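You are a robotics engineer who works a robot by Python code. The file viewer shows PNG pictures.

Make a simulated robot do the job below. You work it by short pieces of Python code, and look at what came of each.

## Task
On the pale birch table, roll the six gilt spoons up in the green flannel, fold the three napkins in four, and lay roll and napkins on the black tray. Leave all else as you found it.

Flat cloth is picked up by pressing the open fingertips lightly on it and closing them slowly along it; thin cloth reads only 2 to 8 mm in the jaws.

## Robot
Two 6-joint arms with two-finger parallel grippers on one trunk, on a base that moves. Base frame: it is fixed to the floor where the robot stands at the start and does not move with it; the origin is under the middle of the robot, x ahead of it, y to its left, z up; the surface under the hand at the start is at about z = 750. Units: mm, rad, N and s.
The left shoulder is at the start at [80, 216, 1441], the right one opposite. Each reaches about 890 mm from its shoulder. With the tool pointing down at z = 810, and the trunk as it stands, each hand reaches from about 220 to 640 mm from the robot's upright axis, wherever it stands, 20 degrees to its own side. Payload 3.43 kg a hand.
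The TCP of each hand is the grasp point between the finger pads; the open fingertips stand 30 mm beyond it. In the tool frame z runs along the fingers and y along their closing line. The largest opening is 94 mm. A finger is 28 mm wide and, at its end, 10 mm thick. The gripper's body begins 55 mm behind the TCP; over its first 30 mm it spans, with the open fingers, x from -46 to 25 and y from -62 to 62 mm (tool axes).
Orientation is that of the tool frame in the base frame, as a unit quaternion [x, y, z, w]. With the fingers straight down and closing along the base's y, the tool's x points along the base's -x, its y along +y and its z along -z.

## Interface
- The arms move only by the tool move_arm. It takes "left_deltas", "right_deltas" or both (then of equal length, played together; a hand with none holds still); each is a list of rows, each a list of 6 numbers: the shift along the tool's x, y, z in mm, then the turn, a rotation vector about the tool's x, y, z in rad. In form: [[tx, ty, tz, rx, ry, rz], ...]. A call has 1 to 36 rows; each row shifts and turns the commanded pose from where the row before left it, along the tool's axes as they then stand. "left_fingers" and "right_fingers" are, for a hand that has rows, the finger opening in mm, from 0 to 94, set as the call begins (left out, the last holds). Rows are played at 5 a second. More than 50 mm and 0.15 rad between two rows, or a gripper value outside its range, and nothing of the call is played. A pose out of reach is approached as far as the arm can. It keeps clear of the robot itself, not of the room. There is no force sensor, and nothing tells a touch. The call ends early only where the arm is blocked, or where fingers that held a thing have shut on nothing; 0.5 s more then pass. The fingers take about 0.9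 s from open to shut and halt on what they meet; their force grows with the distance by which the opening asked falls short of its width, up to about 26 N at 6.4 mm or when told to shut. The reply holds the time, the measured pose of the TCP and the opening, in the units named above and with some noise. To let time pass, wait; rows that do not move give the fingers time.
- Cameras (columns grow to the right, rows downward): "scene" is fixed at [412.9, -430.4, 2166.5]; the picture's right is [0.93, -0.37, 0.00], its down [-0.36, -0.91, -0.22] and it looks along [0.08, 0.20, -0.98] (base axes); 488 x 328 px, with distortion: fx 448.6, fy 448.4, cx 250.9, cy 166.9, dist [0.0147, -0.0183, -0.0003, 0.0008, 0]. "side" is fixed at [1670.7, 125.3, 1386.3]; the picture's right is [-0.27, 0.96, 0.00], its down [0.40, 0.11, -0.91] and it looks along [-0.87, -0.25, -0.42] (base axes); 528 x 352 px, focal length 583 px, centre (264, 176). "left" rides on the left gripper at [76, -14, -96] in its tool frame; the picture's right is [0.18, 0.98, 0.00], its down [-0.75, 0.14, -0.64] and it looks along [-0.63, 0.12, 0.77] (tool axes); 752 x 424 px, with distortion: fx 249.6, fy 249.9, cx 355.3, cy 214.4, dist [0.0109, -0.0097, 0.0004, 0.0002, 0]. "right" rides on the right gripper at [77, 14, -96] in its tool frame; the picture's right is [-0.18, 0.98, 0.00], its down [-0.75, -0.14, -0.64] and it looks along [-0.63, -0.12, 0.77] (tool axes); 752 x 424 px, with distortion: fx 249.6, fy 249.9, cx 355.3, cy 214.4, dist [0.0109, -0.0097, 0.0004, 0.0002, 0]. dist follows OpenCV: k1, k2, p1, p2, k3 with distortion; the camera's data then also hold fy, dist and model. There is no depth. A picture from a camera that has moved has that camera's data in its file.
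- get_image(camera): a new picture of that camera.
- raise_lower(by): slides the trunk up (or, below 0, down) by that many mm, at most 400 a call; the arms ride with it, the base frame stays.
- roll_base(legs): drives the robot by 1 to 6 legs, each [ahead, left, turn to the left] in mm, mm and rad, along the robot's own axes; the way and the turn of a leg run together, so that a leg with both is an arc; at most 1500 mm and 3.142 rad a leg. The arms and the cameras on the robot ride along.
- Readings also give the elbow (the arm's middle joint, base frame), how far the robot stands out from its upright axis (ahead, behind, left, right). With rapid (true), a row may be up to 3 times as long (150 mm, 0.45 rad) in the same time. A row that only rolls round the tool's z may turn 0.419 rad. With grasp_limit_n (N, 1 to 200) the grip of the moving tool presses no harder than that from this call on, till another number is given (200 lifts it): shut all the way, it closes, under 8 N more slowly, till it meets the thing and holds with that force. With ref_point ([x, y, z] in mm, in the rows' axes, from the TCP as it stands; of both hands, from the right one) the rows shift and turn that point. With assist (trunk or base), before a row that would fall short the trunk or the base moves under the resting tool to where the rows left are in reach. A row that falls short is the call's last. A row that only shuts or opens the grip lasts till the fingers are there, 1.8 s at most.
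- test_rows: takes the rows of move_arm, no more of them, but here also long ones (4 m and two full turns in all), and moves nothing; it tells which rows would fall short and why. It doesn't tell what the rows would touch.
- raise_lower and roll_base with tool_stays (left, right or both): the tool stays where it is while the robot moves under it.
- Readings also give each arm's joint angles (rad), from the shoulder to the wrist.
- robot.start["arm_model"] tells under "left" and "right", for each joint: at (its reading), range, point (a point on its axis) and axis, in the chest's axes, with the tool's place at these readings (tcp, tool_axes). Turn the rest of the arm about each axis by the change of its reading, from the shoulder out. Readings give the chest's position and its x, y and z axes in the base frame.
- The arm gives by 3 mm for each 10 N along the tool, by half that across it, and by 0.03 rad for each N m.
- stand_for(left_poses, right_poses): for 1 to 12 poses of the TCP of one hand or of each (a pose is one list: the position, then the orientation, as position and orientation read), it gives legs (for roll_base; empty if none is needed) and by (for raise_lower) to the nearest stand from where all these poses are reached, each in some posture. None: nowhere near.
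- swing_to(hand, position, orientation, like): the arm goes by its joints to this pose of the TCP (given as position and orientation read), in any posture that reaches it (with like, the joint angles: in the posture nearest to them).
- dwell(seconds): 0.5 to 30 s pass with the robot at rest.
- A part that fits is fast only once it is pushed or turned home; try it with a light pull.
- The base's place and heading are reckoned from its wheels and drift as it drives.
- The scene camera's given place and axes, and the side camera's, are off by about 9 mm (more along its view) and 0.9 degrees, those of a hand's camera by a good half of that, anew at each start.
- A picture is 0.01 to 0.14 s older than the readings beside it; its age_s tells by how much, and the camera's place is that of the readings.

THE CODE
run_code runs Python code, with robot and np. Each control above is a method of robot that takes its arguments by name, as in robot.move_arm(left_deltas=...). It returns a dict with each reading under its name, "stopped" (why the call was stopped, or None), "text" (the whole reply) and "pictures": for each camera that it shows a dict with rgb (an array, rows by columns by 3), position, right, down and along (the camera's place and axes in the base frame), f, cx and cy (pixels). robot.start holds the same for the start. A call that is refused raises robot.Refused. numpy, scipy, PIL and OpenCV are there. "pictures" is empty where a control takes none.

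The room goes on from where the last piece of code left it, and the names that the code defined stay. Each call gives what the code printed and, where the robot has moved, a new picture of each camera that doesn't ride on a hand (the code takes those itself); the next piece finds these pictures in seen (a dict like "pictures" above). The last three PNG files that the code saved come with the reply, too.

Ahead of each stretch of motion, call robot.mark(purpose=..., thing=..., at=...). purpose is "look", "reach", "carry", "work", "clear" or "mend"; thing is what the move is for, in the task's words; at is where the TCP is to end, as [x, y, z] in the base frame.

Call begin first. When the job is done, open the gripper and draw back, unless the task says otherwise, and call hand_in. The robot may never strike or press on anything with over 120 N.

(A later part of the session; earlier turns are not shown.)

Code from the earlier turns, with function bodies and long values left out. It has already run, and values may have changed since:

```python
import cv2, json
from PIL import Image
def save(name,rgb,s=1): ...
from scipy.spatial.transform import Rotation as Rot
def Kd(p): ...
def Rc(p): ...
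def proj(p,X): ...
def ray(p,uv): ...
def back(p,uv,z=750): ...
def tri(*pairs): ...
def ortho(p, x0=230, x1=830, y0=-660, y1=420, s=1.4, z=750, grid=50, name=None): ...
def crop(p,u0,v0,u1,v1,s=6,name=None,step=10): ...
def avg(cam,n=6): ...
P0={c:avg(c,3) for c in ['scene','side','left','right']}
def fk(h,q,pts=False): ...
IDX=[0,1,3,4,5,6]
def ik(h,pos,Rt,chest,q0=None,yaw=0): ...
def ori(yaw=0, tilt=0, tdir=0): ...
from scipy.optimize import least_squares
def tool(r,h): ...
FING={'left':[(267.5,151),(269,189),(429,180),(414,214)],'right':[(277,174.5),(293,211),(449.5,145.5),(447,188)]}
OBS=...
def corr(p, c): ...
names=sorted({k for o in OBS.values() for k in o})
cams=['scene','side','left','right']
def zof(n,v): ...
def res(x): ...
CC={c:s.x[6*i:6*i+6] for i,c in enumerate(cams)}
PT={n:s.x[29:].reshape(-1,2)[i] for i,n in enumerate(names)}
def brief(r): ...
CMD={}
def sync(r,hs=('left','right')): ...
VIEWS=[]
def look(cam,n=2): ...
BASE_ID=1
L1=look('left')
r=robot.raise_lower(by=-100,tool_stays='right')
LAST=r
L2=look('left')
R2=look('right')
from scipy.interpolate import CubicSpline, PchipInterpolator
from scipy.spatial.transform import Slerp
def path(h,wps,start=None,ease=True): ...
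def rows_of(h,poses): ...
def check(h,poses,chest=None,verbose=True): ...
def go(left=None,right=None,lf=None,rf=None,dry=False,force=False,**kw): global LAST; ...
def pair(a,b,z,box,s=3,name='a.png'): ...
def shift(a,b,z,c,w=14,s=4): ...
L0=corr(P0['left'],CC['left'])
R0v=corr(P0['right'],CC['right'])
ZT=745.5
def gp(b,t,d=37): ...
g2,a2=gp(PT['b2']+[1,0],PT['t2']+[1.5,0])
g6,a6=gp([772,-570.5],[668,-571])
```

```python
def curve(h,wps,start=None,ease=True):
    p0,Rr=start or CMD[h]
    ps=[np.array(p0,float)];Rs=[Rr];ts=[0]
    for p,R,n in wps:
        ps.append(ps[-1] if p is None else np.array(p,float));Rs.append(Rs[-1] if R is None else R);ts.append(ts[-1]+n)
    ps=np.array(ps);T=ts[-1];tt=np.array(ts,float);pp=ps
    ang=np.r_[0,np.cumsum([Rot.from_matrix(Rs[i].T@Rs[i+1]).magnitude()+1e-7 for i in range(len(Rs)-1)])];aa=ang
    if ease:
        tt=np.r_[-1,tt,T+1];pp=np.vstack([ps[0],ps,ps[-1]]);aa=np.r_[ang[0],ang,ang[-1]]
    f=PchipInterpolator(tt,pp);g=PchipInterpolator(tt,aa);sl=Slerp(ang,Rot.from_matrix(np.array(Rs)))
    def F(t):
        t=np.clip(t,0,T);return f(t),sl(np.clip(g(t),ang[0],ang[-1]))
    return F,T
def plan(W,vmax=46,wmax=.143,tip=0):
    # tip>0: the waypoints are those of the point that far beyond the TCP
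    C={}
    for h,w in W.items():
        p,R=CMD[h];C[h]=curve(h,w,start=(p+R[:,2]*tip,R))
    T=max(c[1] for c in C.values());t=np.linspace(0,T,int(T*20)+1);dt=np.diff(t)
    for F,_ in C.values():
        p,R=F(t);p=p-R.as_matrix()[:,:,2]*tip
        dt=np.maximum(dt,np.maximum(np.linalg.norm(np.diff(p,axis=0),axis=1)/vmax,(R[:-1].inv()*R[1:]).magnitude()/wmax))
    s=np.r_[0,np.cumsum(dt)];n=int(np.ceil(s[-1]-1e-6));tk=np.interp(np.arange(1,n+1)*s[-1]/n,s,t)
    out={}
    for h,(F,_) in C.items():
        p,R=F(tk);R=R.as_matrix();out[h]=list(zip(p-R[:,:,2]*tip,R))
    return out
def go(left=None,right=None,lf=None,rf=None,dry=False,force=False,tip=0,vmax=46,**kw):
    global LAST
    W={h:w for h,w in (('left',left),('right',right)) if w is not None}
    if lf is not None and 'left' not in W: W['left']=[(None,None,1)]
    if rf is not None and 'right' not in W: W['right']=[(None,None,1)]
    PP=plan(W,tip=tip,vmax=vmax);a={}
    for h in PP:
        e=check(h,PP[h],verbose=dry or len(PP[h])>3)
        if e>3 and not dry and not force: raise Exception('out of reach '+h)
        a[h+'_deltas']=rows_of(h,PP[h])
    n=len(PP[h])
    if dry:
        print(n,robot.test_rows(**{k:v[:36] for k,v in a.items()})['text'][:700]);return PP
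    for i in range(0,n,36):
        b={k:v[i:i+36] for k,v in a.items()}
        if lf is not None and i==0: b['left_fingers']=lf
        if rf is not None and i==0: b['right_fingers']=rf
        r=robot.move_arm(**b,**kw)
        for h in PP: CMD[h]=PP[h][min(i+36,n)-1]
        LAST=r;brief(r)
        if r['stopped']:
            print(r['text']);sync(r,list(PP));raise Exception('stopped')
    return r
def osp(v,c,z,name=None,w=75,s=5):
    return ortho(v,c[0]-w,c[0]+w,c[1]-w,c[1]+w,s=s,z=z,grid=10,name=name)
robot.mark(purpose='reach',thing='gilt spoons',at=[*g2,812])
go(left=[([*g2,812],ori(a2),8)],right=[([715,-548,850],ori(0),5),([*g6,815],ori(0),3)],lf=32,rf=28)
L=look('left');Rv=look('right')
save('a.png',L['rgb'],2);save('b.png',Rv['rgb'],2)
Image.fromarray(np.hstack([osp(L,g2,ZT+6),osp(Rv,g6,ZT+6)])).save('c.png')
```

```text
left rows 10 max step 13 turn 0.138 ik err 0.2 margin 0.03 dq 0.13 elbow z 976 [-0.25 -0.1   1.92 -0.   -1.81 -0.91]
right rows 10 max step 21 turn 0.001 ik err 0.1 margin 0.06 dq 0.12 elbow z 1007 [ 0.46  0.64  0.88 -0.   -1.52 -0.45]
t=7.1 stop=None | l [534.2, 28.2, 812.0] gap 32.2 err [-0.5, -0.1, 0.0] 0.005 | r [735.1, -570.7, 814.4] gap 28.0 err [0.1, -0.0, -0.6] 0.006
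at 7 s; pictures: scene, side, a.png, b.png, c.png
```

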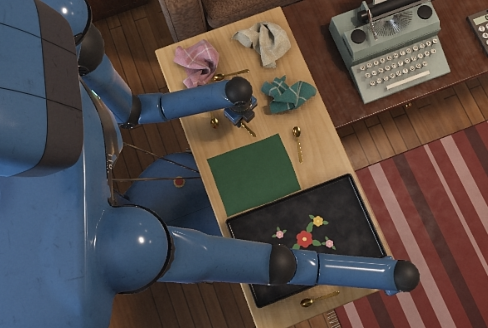

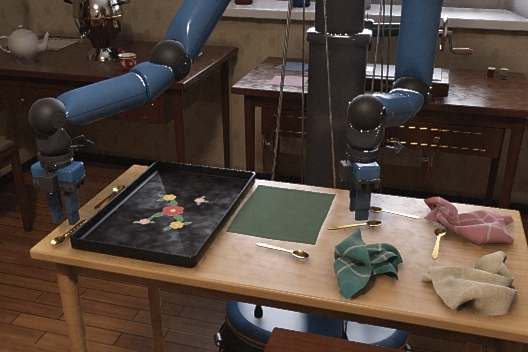

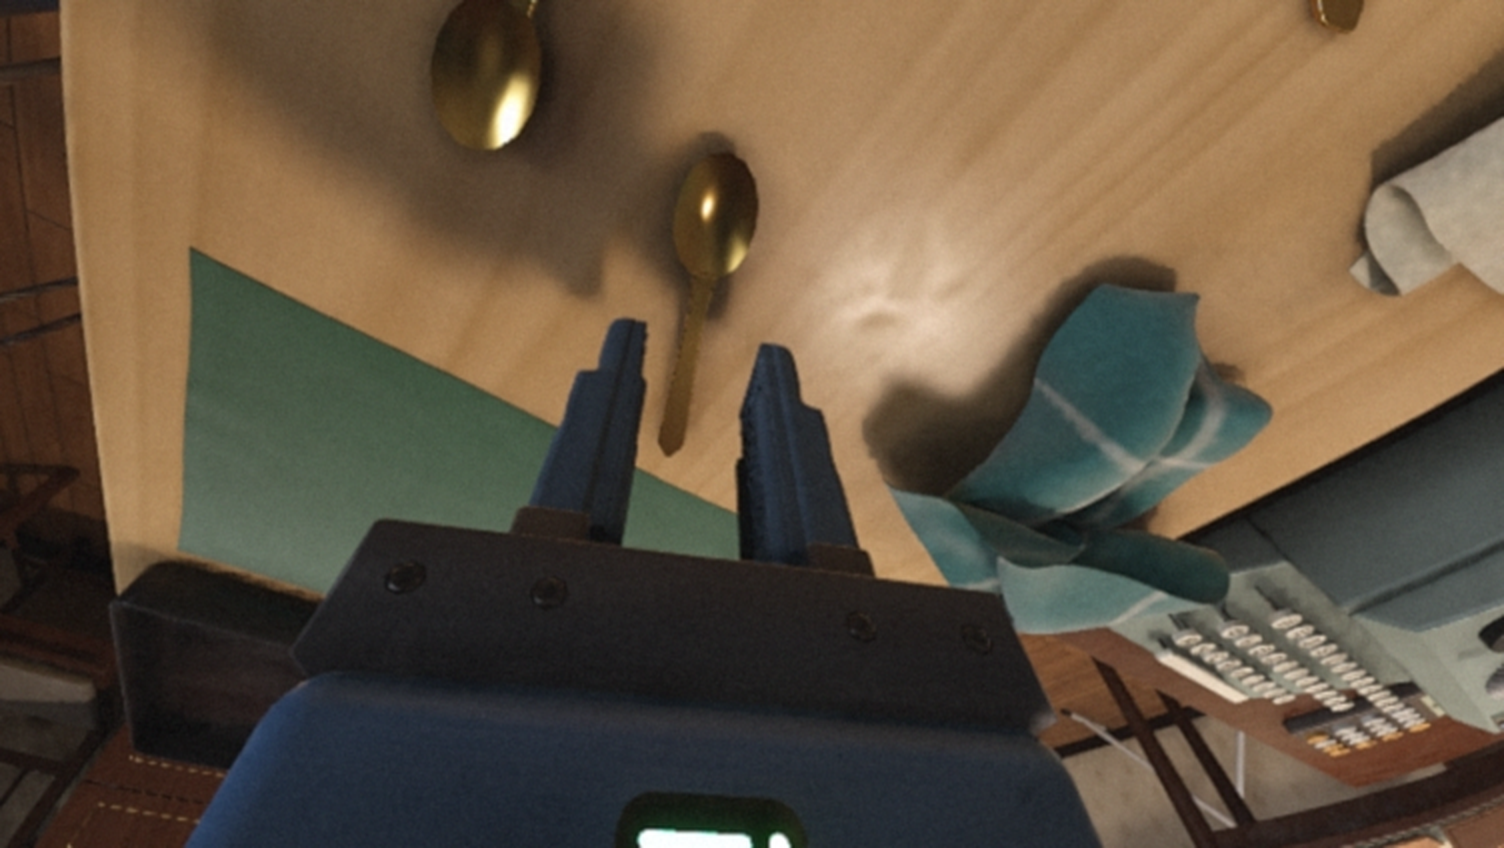

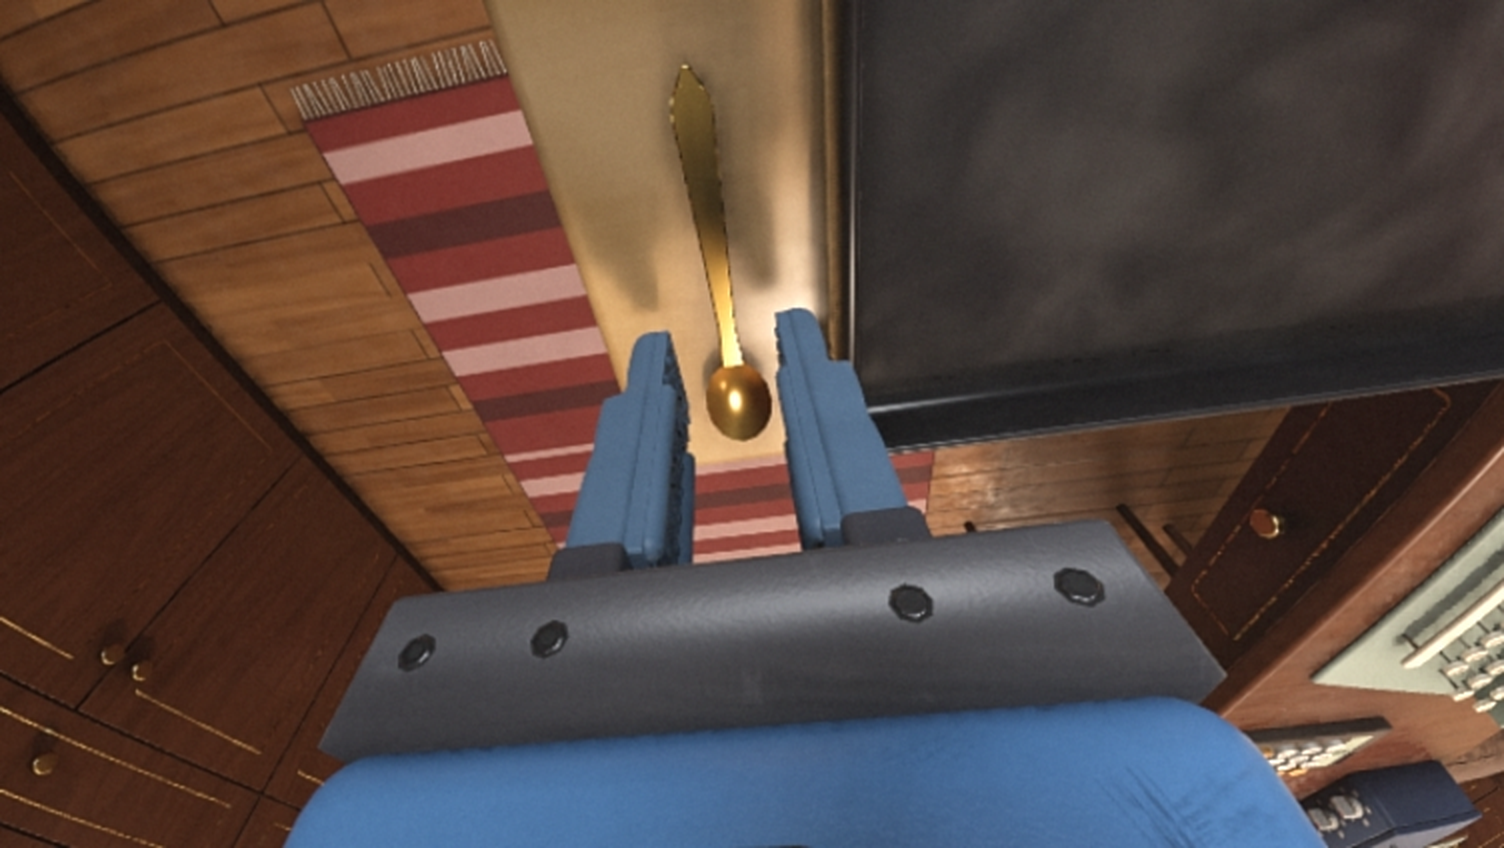

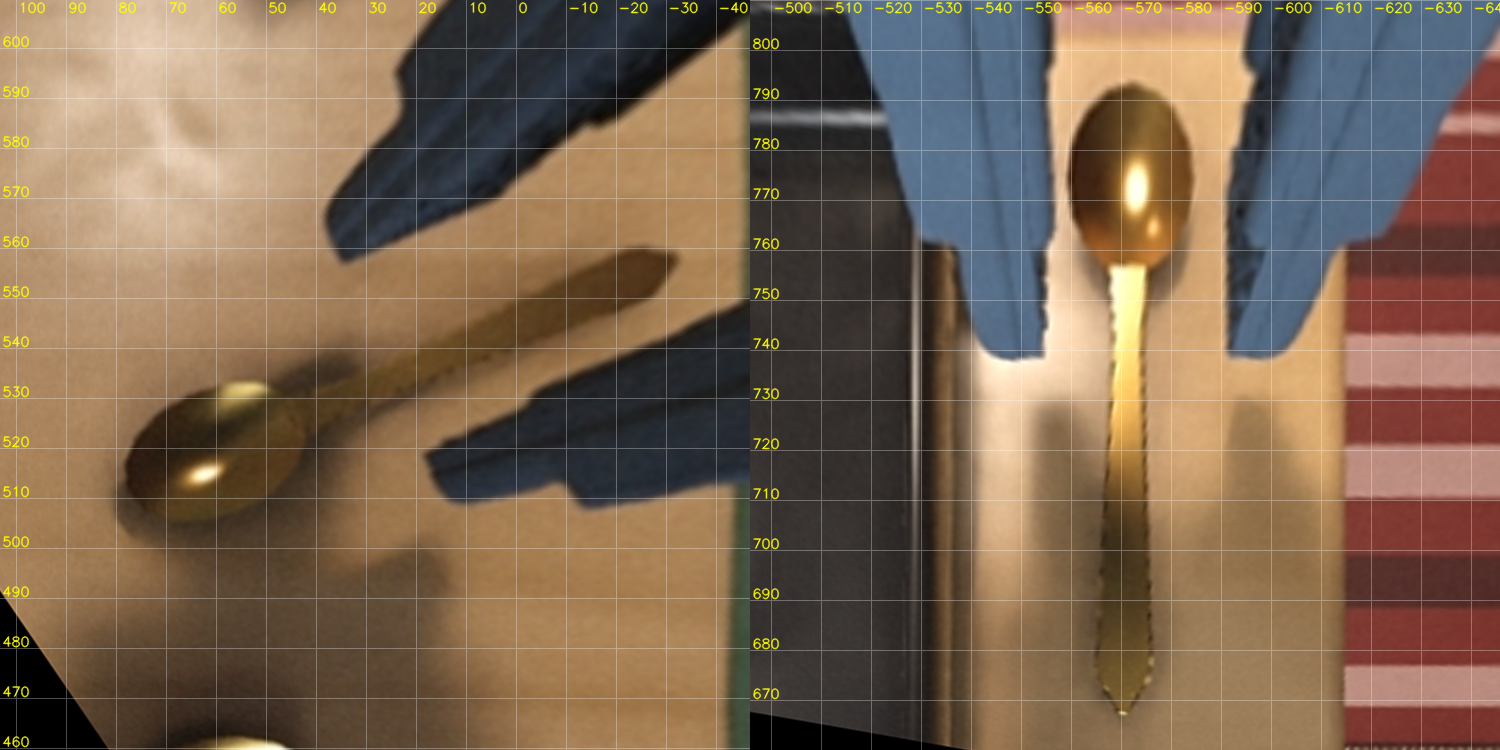

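```python
sc=corr(P0['scene'],CC['scene']);sd=corr(P0['side'],CC['side'])
print('fNL',back(L,(95.0,123.0),ZT+1.5),PT['fNL'])
print('t6',tri((Rv,(342.5,32.0)),(R2,(257.5,150))))
print('t2',tri((L,(334,228.5)),(L2,(280,24)),(L0,(215.7,135.3))))
print('t3',tri((L,(668,15.5)),(L2,(512,160.5)),(L0,(369.5,200.3))))
g2=np.array([533.6,26.6]);g6=np.array([737,-571.2])
ZG=777.0
robot.mark(purpose='reach',thing='gilt spoons',at=[*g2,ZG])
go(left=[([*g2,787],ori(-67),3),([*g2,ZG],None,3)],right=[([*g6,787],ori(-1),3),([*g6,ZG],None,3)],rf=22)
go(lf=0,rf=0)
L=look('left');Rv=look('right')
Image.fromarray(np.hstack([crop(L,250,60,470,290,3.4,step=20),crop(Rv,250,60,470,290,3.4,step=20)])).save('a.png')
```

```text
fNL [383.6332148  -44.14484201 747.        ] [385.8500622  -45.44934265]
t6 (array([ 667.33483672, -570.06968014,  747.58484942]), [array([0.1, 0.1]), array([-0.1, -0. ])])
t2 (array([560.53571883, -34.88726894, 747.60726372]), [array([ 0.3, -0.7]), array([-0.4, -1. ]), array([-0.2,  0.5])])
t3 (array([626.79975953, 193.43619411, 745.32228924]), [array([ 5.2, -2.9]), array([-1.3, -0.5]), array([-0.4, -0.2])])
left rows 6 max step 11 turn 0.004 ik err 0.2 margin 0.21 dq 0.03 elbow z 977 [-0.26 -0.11  1.82 -0.   -1.7  -0.91]
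right rows 6 max step 12 turn 0.008 ik err 0.1 margin 0.51 dq 0.07 elbow z 1075 [ 0.46  0.7   0.64 -0.   -1.35 -0.44]
t=8.6 stop=None | l [533.3, 26.3, 780.0] gap 32.0 err [-0.3, -0.3, 3.0] 0.003 | r [736.6, -571.5, 780.1] gap 22.0 err [-0.4, -0.3, 3.1] 0.003
t=9.5 stop=None | l [531.7, 26.2, 779.9] gap 9.0 err [-1.9, -0.4, 2.9] 0.000 | r [737.0, -571.2, 780.1] gap 8.8 err [0.0, 0.0, 3.1] 0.004
at 10 s; pictures: scene, side, a.png
```

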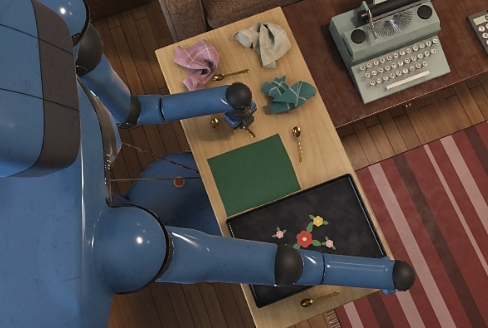

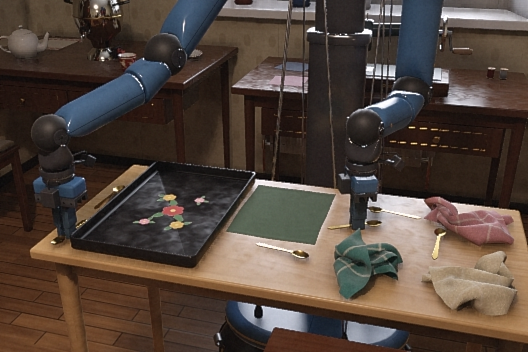

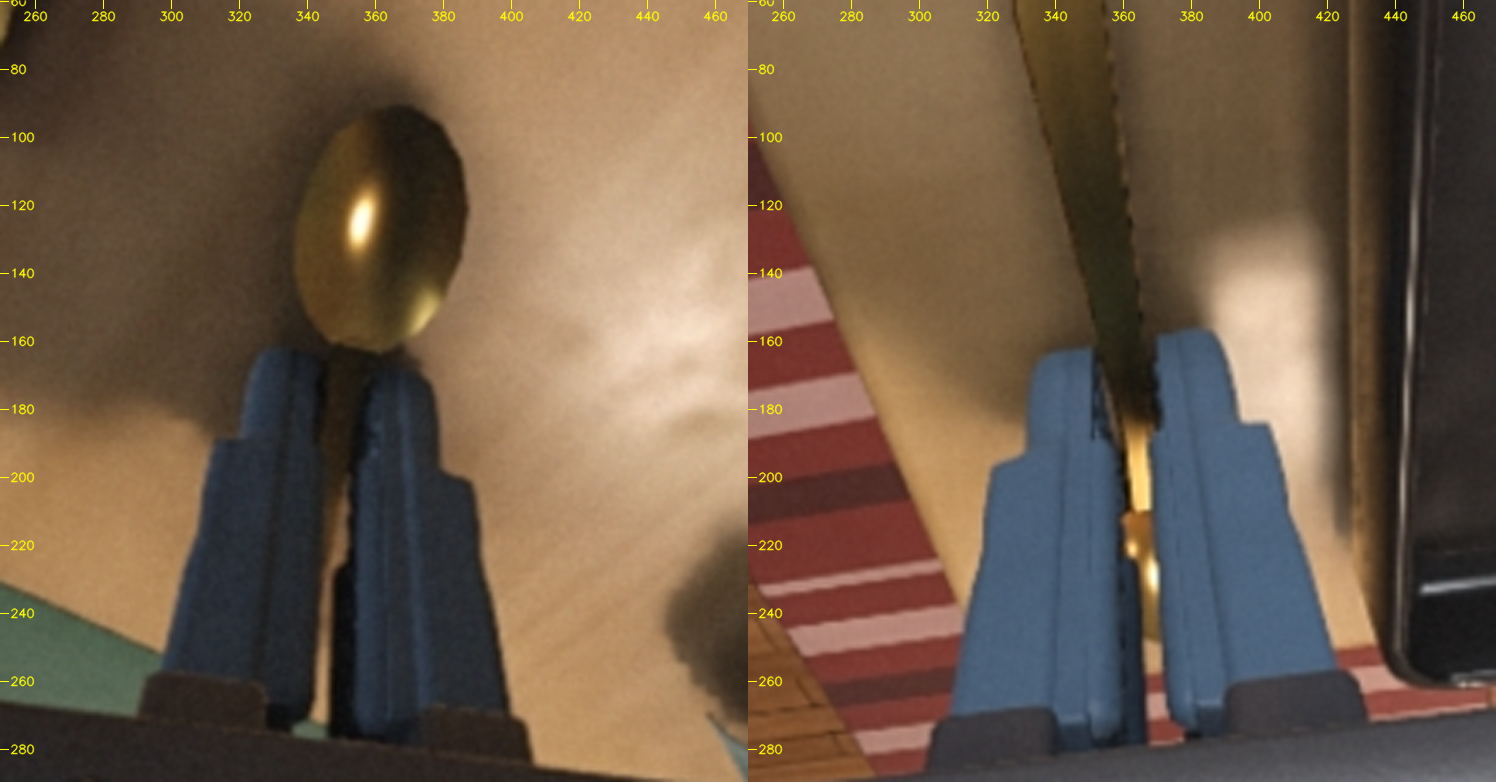

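```python
ZT=750.
print([(i,v['cam'],v['base'],np.round(v['position']).tolist()) for i,v in enumerate(VIEWS)])
EX={6:dict(fFL=(264.3,119.5),t2=(280,24),t3=(512,160.5),t4=(129,126),fFR=(16.5,70.5)),
    7:dict(yF=(488,76.3),pF=(393.5,101.5),t5=(222.3,96),t6=(257.5,150),t4=(714.5,68.5)),
    8:dict(fNL=(95,123),t2=(334,228.5),b2=(357.7,106.7),b1=(243,36),fNR=(89,275)),
    9:dict(t6=(342.5,32),b6=(369.3,200.5))}
ALLO={0:OBS['scene'],1:OBS['side'],2:OBS['left'],3:OBS['right'],**EX}
def res(x):
    C=x[:24].reshape(4,6);v=x[24:30];bd=x[30:33];XY=x[33:].reshape(-1,2);r=[]
    Rb=Rot.from_rotvec([0,0,bd[2]]).as_matrix()
    for k,o in ALLO.items():
        V=VIEWS[k];i=cams.index(V['cam']);q=corr(V,C[i])
        for n,uv in o.items():
            X=np.r_[XY[names.index(n)],zof(n,v)]
            if V['base']==0: X=Rb@(X-[500,-100,0])+[500+bd[0],-100+bd[1],0]
            r+=list((proj(q,X)-uv)/(.5 if i<2 else 1.0))
    for i,c in enumerate(cams):
        s=1 if i<2 else .55
        r+=list(C[i,:3]/(7*s))+list(C[i,3:]/(.011*s))
        if i>=2:
            p,R=tool(robot.start,c);w=v[3];zt=v[4];g=v[5]
            X=np.array([[w,-g,zt],[-w,-g,zt],[w,g,zt],[-w,g,zt]])@R.T+p
            r+=list(((proj(corr(P0[c],C[i]),X)-FING[c])/1.).ravel())
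    r+=[(v[0]-750)/.3,(v[1]-8)/3,(v[2]-3)/3,(v[3]-13.5)/1,(v[4]-30)/2,(v[5]-47)/2]+list(bd/[3,3,.005])
    return np.array(r)
s=least_squares(res,np.r_[np.ravel([CC[c] for c in cams]),750,8,3,13.5,30,47,0,0,0,np.ravel([PT[n] for n in names])],loss='soft_l1')
CC={c:s.x[6*i:6*i+6] for i,c in enumerate(cams)}
for c in cams: print(c,np.round(CC[c][:3],1),np.round(np.degrees(CC[c][3:]),2))
print(np.round(s.x[24:33],3),np.sqrt(np.mean(s.fun**2)))
PT={n:s.x[33:].reshape(-1,2)[i] for i,n in enumerate(names)}
print({n:np.round(PT[n],1).tolist() for n in names})
YC=-146.;XP=546.;XM=530.
robot.mark(purpose='carry',thing='gilt spoons',at=[XP,YC+7.5,783])
go(left=[([534,22,805],None,3),([542,-90,812],ori(-88),5),([XP,YC+7.5,796],ori(-90),3),([XP,YC+7.5,783.5],None,3)],
   right=[([736,-570,822],None,4),([680,-480,835],ori(-30),5),([600,-365,835],ori(-70),5)])
L=look('left');save('a.png',L['rgb'],2)
```

```text
[(0, 'scene', 0, [413.0, -430.0, 2166.0]), (1, 'side', 0, [1671.0, 125.0, 1386.0]), (2, 'left', 0, [398.0, 122.0, 1072.0]), (3, 'right', 0, [428.0, -344.0, 980.0]), (4, 'left', 1, [547.0, 14.0, 1072.0]), (5, 'right', 1, [578.0, -452.0, 980.0]), (6, 'left', 1, [546.0, 15.0, 972.0]), (7, 'right', 1, [577.0, -451.0, 981.0]), (8, 'left', 1, [491.0, 93.0, 908.0]), (9, 'right', 1, [658.0, -556.0, 911.0]), (10, 'left', 1, [489.0, 92.0, 876.0]), (11, 'right', 1, [660.0, -555.0, 876.0])]
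scene [-0.6  0.2  9.7] [-0.33  0.89  0.05]
side [  6.4  -3.2 -10.1] [-0.22 -0.18 -0.11]
left [ 3.5 -1.6 -9.1] [ 0.12 -0.29  0.45]
right [-5.6  0.7  0.1] [-0.17 -0.13  0.03]
[ 7.49948e+02  8.72500e+00  5.85600e+00  1.33410e+01  2.66010e+01
  4.74680e+01  2.61000e-01 -1.82000e-01  2.00000e-03] 0.5398888184434433
{'b1': [450.1, 58.3], 'b2': [517.8, 63.3], 'b3': [520.1, 204.3], 'b4': [687.1, -68.0], 'b5': [510.5, -569.8], 'b6': [770.6, -571.2], 'fFL': [632.7, -48.0], 'fFR': [630.4, -246.9], 'fNL': [383.7, -43.9], 'fNR': [381.1, -243.7], 'pF': [644.2, -435.3], 'pN': [513.1, -353.9], 'red': [578.6, -394.4], 't1': [455.7, 163.3], 't2': [560.4, -34.5], 't3': [625.5, 194.2], 't4': [663.5, -169.6], 't5': [614.9, -578.8], 't6': [666.5, -570.0], 'tFL': [811.3, 381.0], 'tFR': [808.7, -615.8], 'tNL': [350.7, 382.2], 'tNR': [347.6, -612.4], 'yF': [638.8, -359.0], 'yN': [518.3, -429.9]}
left rows 15 max step 28 turn 0.101 ik err 0.1 margin 0.20 dq 0.07 elbow z 977 [-0.66  0.13  1.56  0.   -1.69 -0.92]
right rows 15 max step 28 turn 0.139 ik err 0.2 margin 0.14 dq 0.19 elbow z 982 [ 0.11  0.07  1.8  -0.   -1.87  1.11]
t=12.9 stop=None | l [545.6, -139.1, 783.3] gap 9.0 err [-0.4, -0.6, -0.2] 0.005 | r [599.7, -364.4, 834.7] gap 8.8 err [-0.3, 0.6, -0.3] 0.005
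at 13 s; pictures: scene, side, a.png
```

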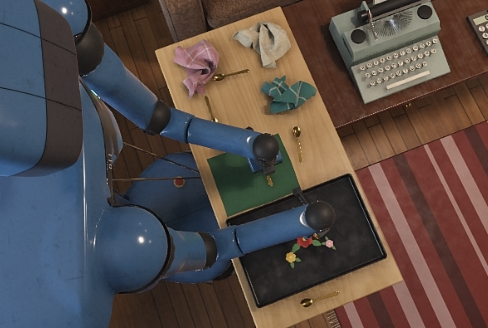

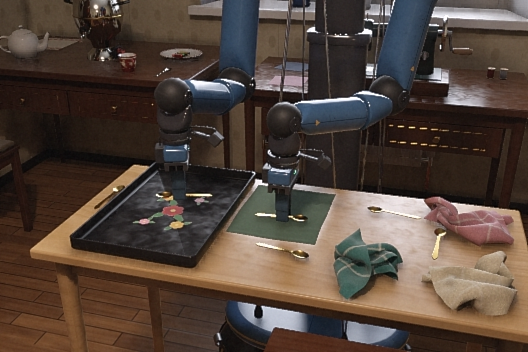

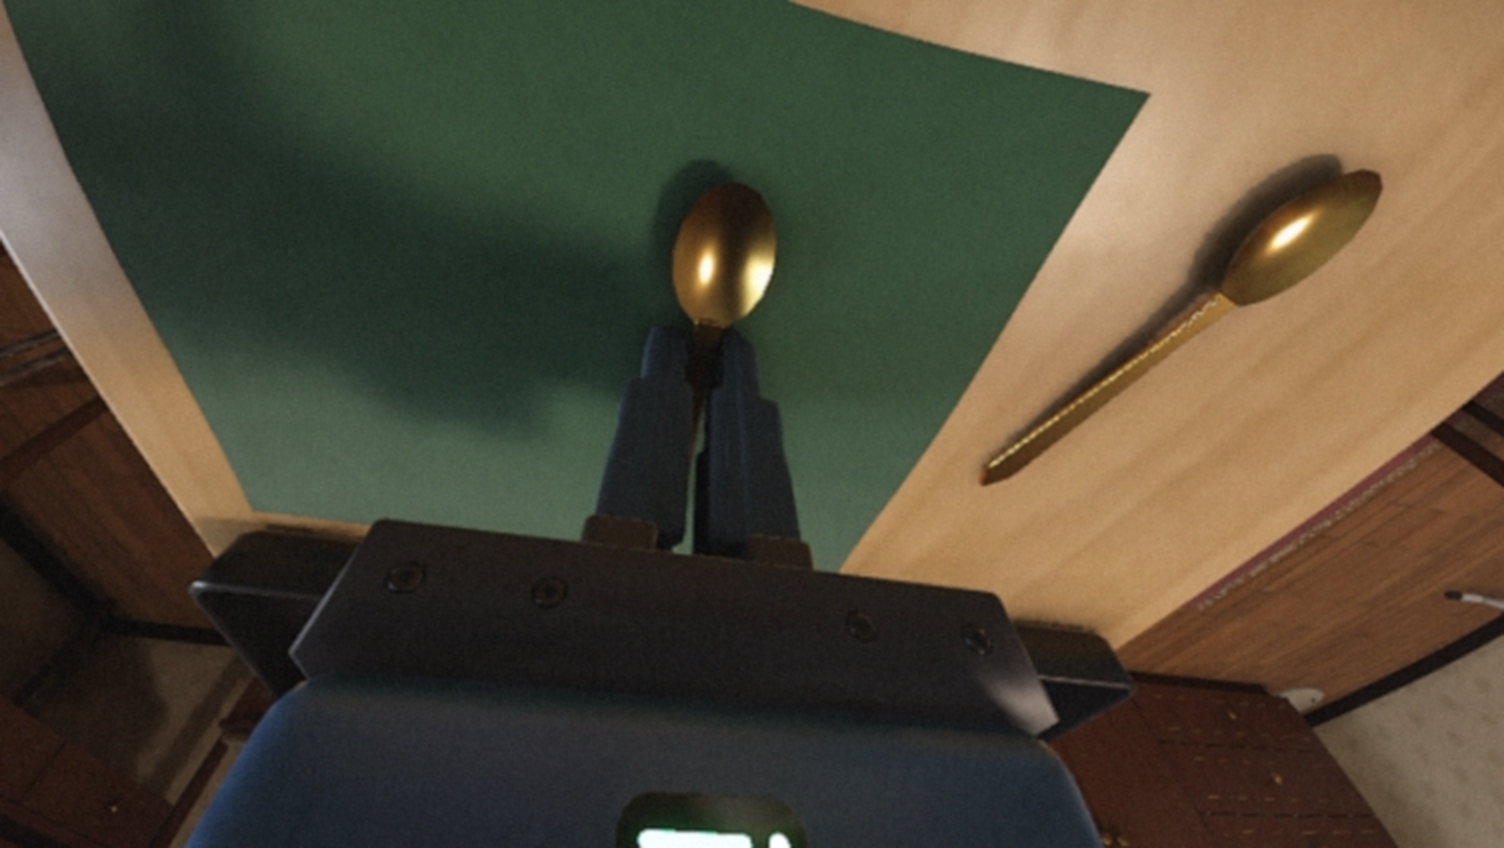

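```python
robot.mark(purpose='clear',thing='gilt spoons',at=[XP,YC+7.5,783.5])
go(lf=24)
g3,a3=gp(PT['b3'],PT['t3']);print(g3,a3)
robot.mark(purpose='carry',thing='gilt spoons',at=[XM,YC-7.5,790])
go(left=[([XP,YC+12,812],None,3),([553,60,828],ori(-42),6),([*g3,812],ori(a3),6)],
   right=[([590,-345,835],ori(-74),3),([545,-215,822],ori(-88),6),([XM,YC-7.5,804],ori(-90),4),([XM,YC-7.5,792],None,2)],lf=28)
L=look('left');Rv=look('right');save('b.png',Rv['rgb'],2)
Image.fromarray(np.hstack([osp(L,g3,ZT+6),osp(Rv,[538,YC],ZT+8)])).save('c.png');save('a.png',L['rgb'],2)
```

```text
t=13.9 stop=None | l [545.8, -139.2, 783.1] gap 24.0 err [-0.2, -0.7, -0.4] 0.005 | r [600.1, -364.8, 834.2] gap 8.8 err [0.1, 0.2, -0.8] 0.005
[556.94078548 200.75617732] -5.4955322781571905
left rows 16 max step 33 turn 0.141 ik err 0.1 margin 0.14 dq 0.09 elbow z 977 [ 0.28 -0.03  1.84 -0.   -1.81 -0.37]
right rows 16 max step 23 turn 0.045 ik err 0.2 margin 0.13 dq 0.11 elbow z 977 [-0.51 -0.03  1.78  0.   -1.75  2.09]
t=17.6 stop=None | l [556.5, 200.3, 811.6] gap 28.0 err [-0.4, -0.5, -0.4] 0.005 | r [530.6, -153.1, 791.1] gap 8.8 err [0.6, 0.4, -0.9] 0.005
at 18 s; pictures: scene, side, b.png, c.png, a.png
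```

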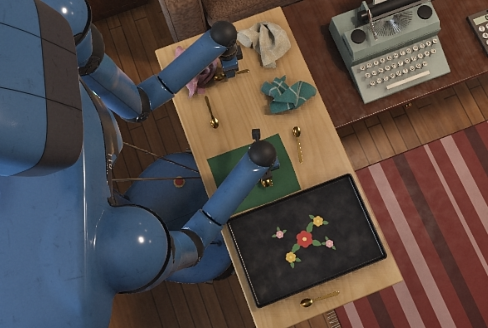

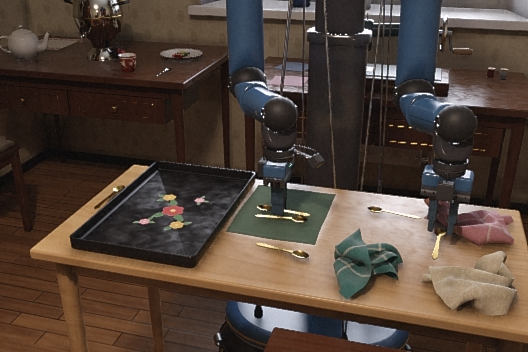

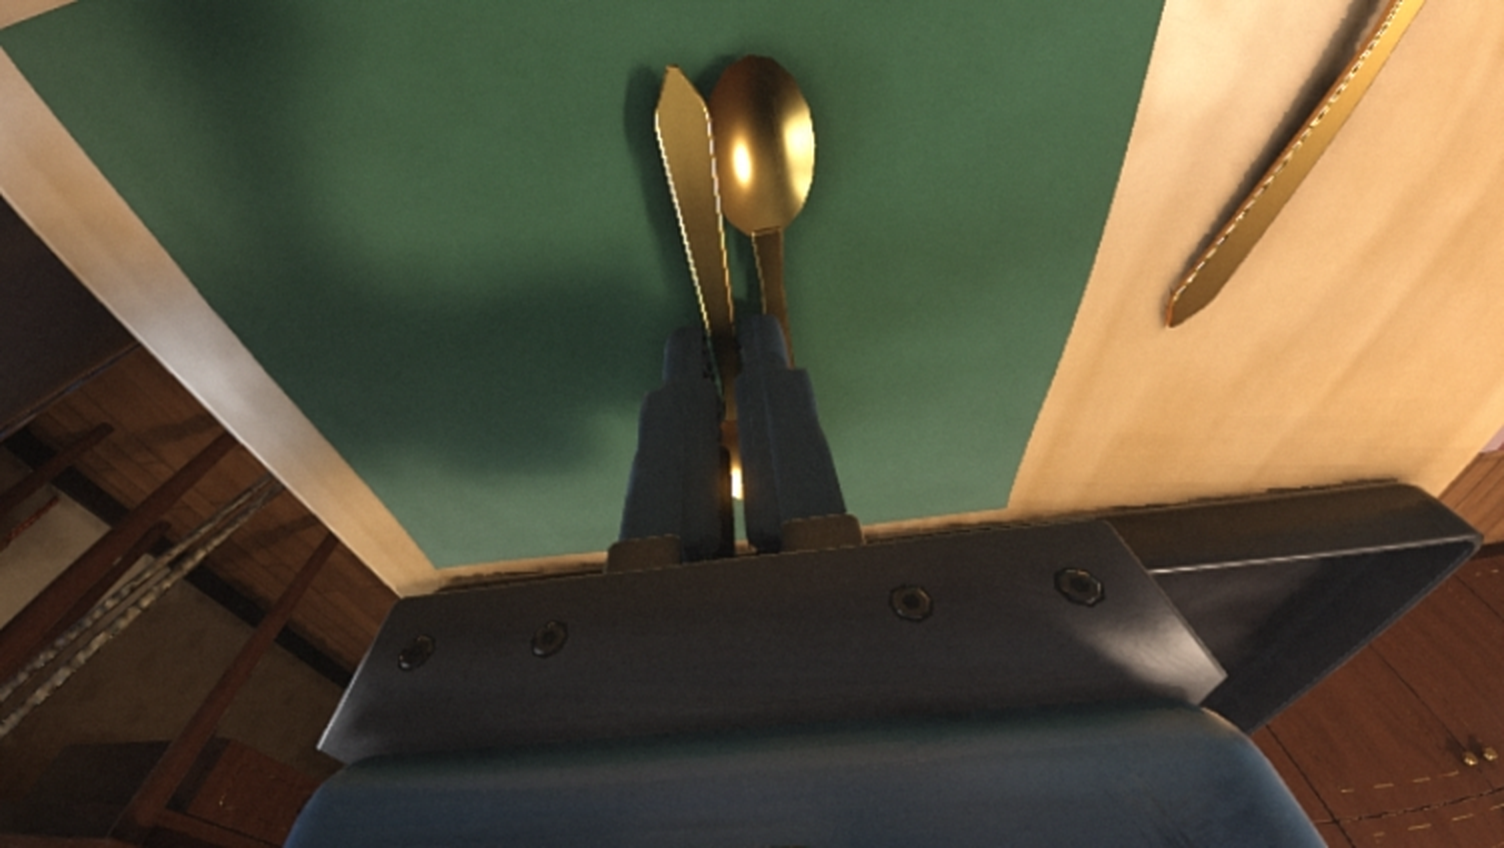

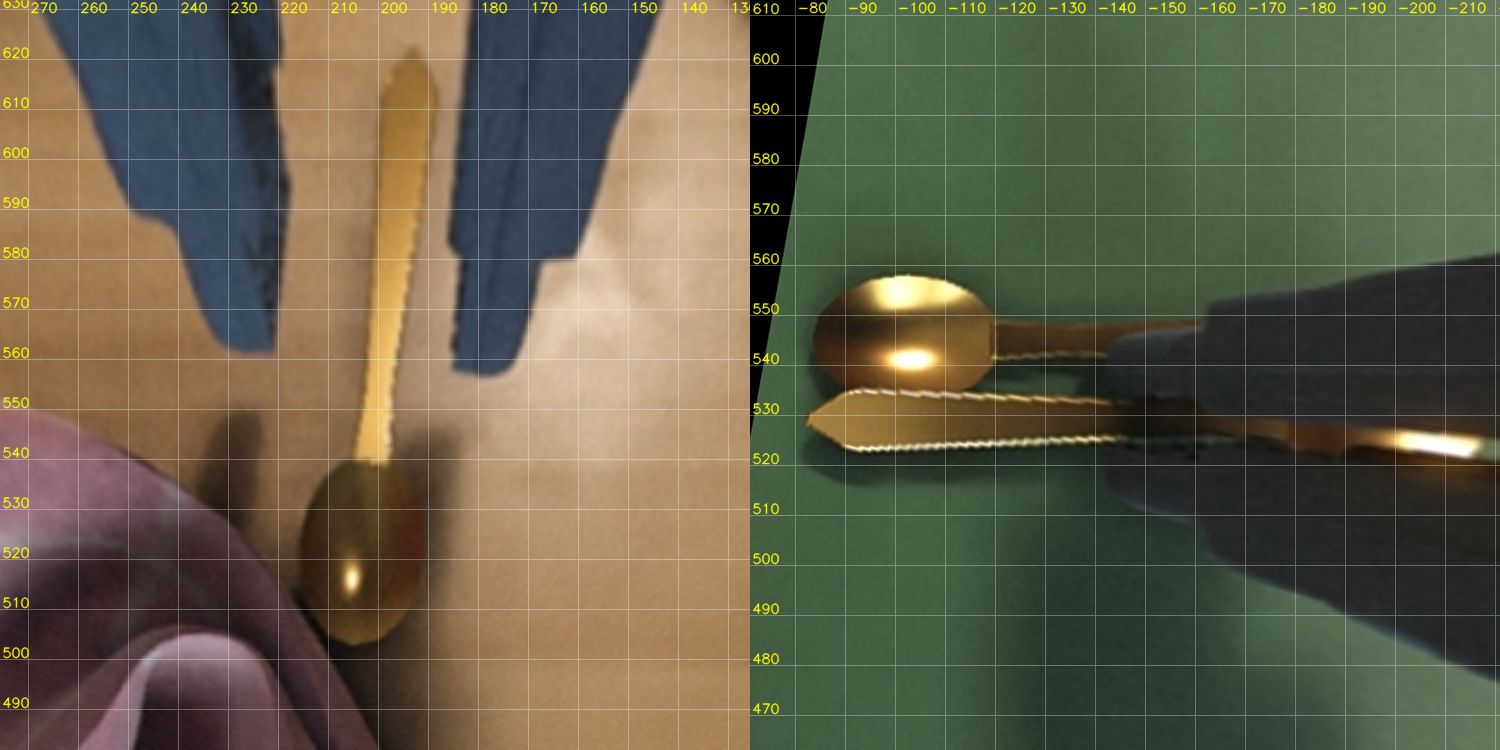

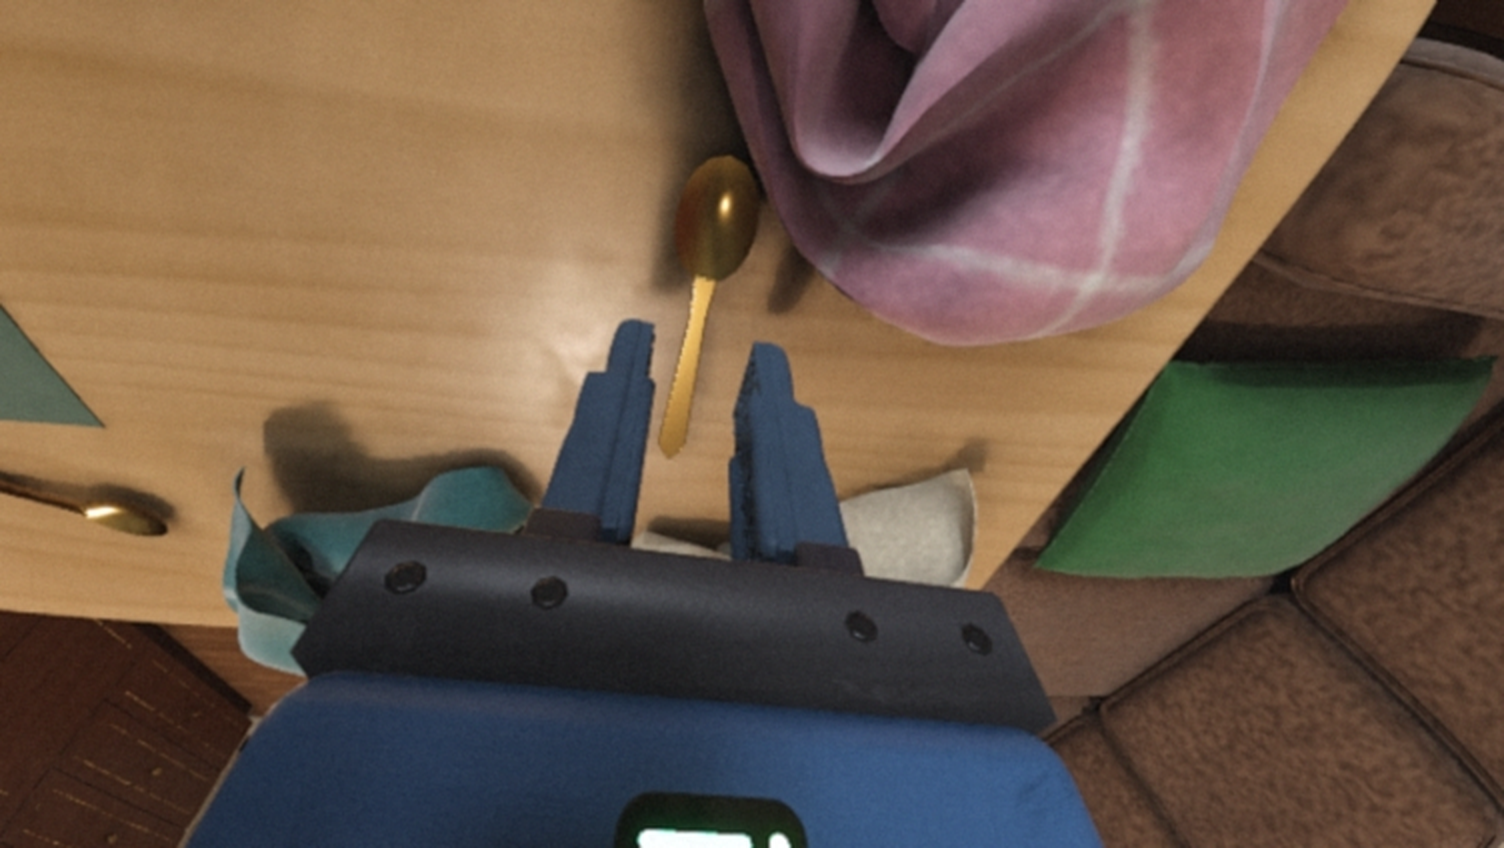

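```python
XM=528.;XP=545.5
g3=np.array([558.3,200.5])
robot.mark(purpose='reach',thing='gilt spoons',at=[*g3,781.2])
go(left=[([*g3,789],None,3),([*g3,781.2],None,2)],right=[([XM-.5,YC-7.5,789],None,4)])
go(lf=0,rf=21)
g5,a5=gp(PT['b5'],PT['t5']);print(g5,a5)
robot.mark(purpose='carry',thing='gilt spoons',at=[XP,YC+7.5,797])
go(left=[([561,194,812],None,3),([556,60,828],ori(-48),6),([548,-105,820],ori(-88),6),([XP,YC+7.5,806],ori(-90),2),([XP,YC+7.5,798],None,2)],
   right=[([XM,YC-10,818],None,3),([540,-360,835],ori(-48),6),([*(g5+[0,18]),825],ori(a5-4),6),([*g5,815],ori(a5),3)],rf=22)
L=look('left');Rv=look('right');save('b.png',Rv['rgb'],2)
Image.fromarray(np.hstack([osp(L,[538,YC],ZT+10),osp(Rv,g5,ZT+6)])).save('c.png');save('a.png',L['rgb'],2)
```

```text
left rows 5 max step 10 turn 0.000 ik err 0.2 margin 0.21 dq 0.03 elbow z 977 [ 0.27 -0.04  1.75 -0.   -1.71 -0.37]
right rows 5 max step 1 turn 0.000 ik err 0.0 margin 0.26 dq 0.01 elbow z 977 [-0.52 -0.04  1.77  0.   -1.74  2.09]
t=18.9 stop=None | l [558.0, 199.9, 780.8] gap 28.0 err [-0.3, -0.6, -0.4] 0.006 | r [527.9, -153.1, 788.5] gap 8.8 err [0.4, 0.4, -0.5] 0.005
t=19.7 stop=None | l [558.0, 199.9, 780.5] gap 9.0 err [-0.3, -0.6, -0.7] 0.006 | r [528.1, -152.9, 788.6] gap 20.8 err [0.6, 0.6, -0.4] 0.005
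[ 547.39600544 -572.99207377] -4.899863524022251
left rows 20 max step 29 turn 0.138 ik err 0.2 margin 0.14 dq 0.08 elbow z 977 [-0.66  0.13  1.61  0.   -1.74 -0.91]
right rows 20 max step 38 turn 0.137 ik err 0.2 margin 0.12 dq 0.26 elbow z 977 [ 0.67  0.14  1.65 -0.   -1.79 -0.58]
t=24.2 stop=None | l [545.1, -138.5, 798.0] gap 9.0 err [-0.4, 0.0, 0.0] 0.002 | r [547.5, -573.2, 813.6] gap 20.8 err [0.1, -0.2, -1.4] 0.004
at 24 s; pictures: scene, side, b.png, c.png, a.png
```

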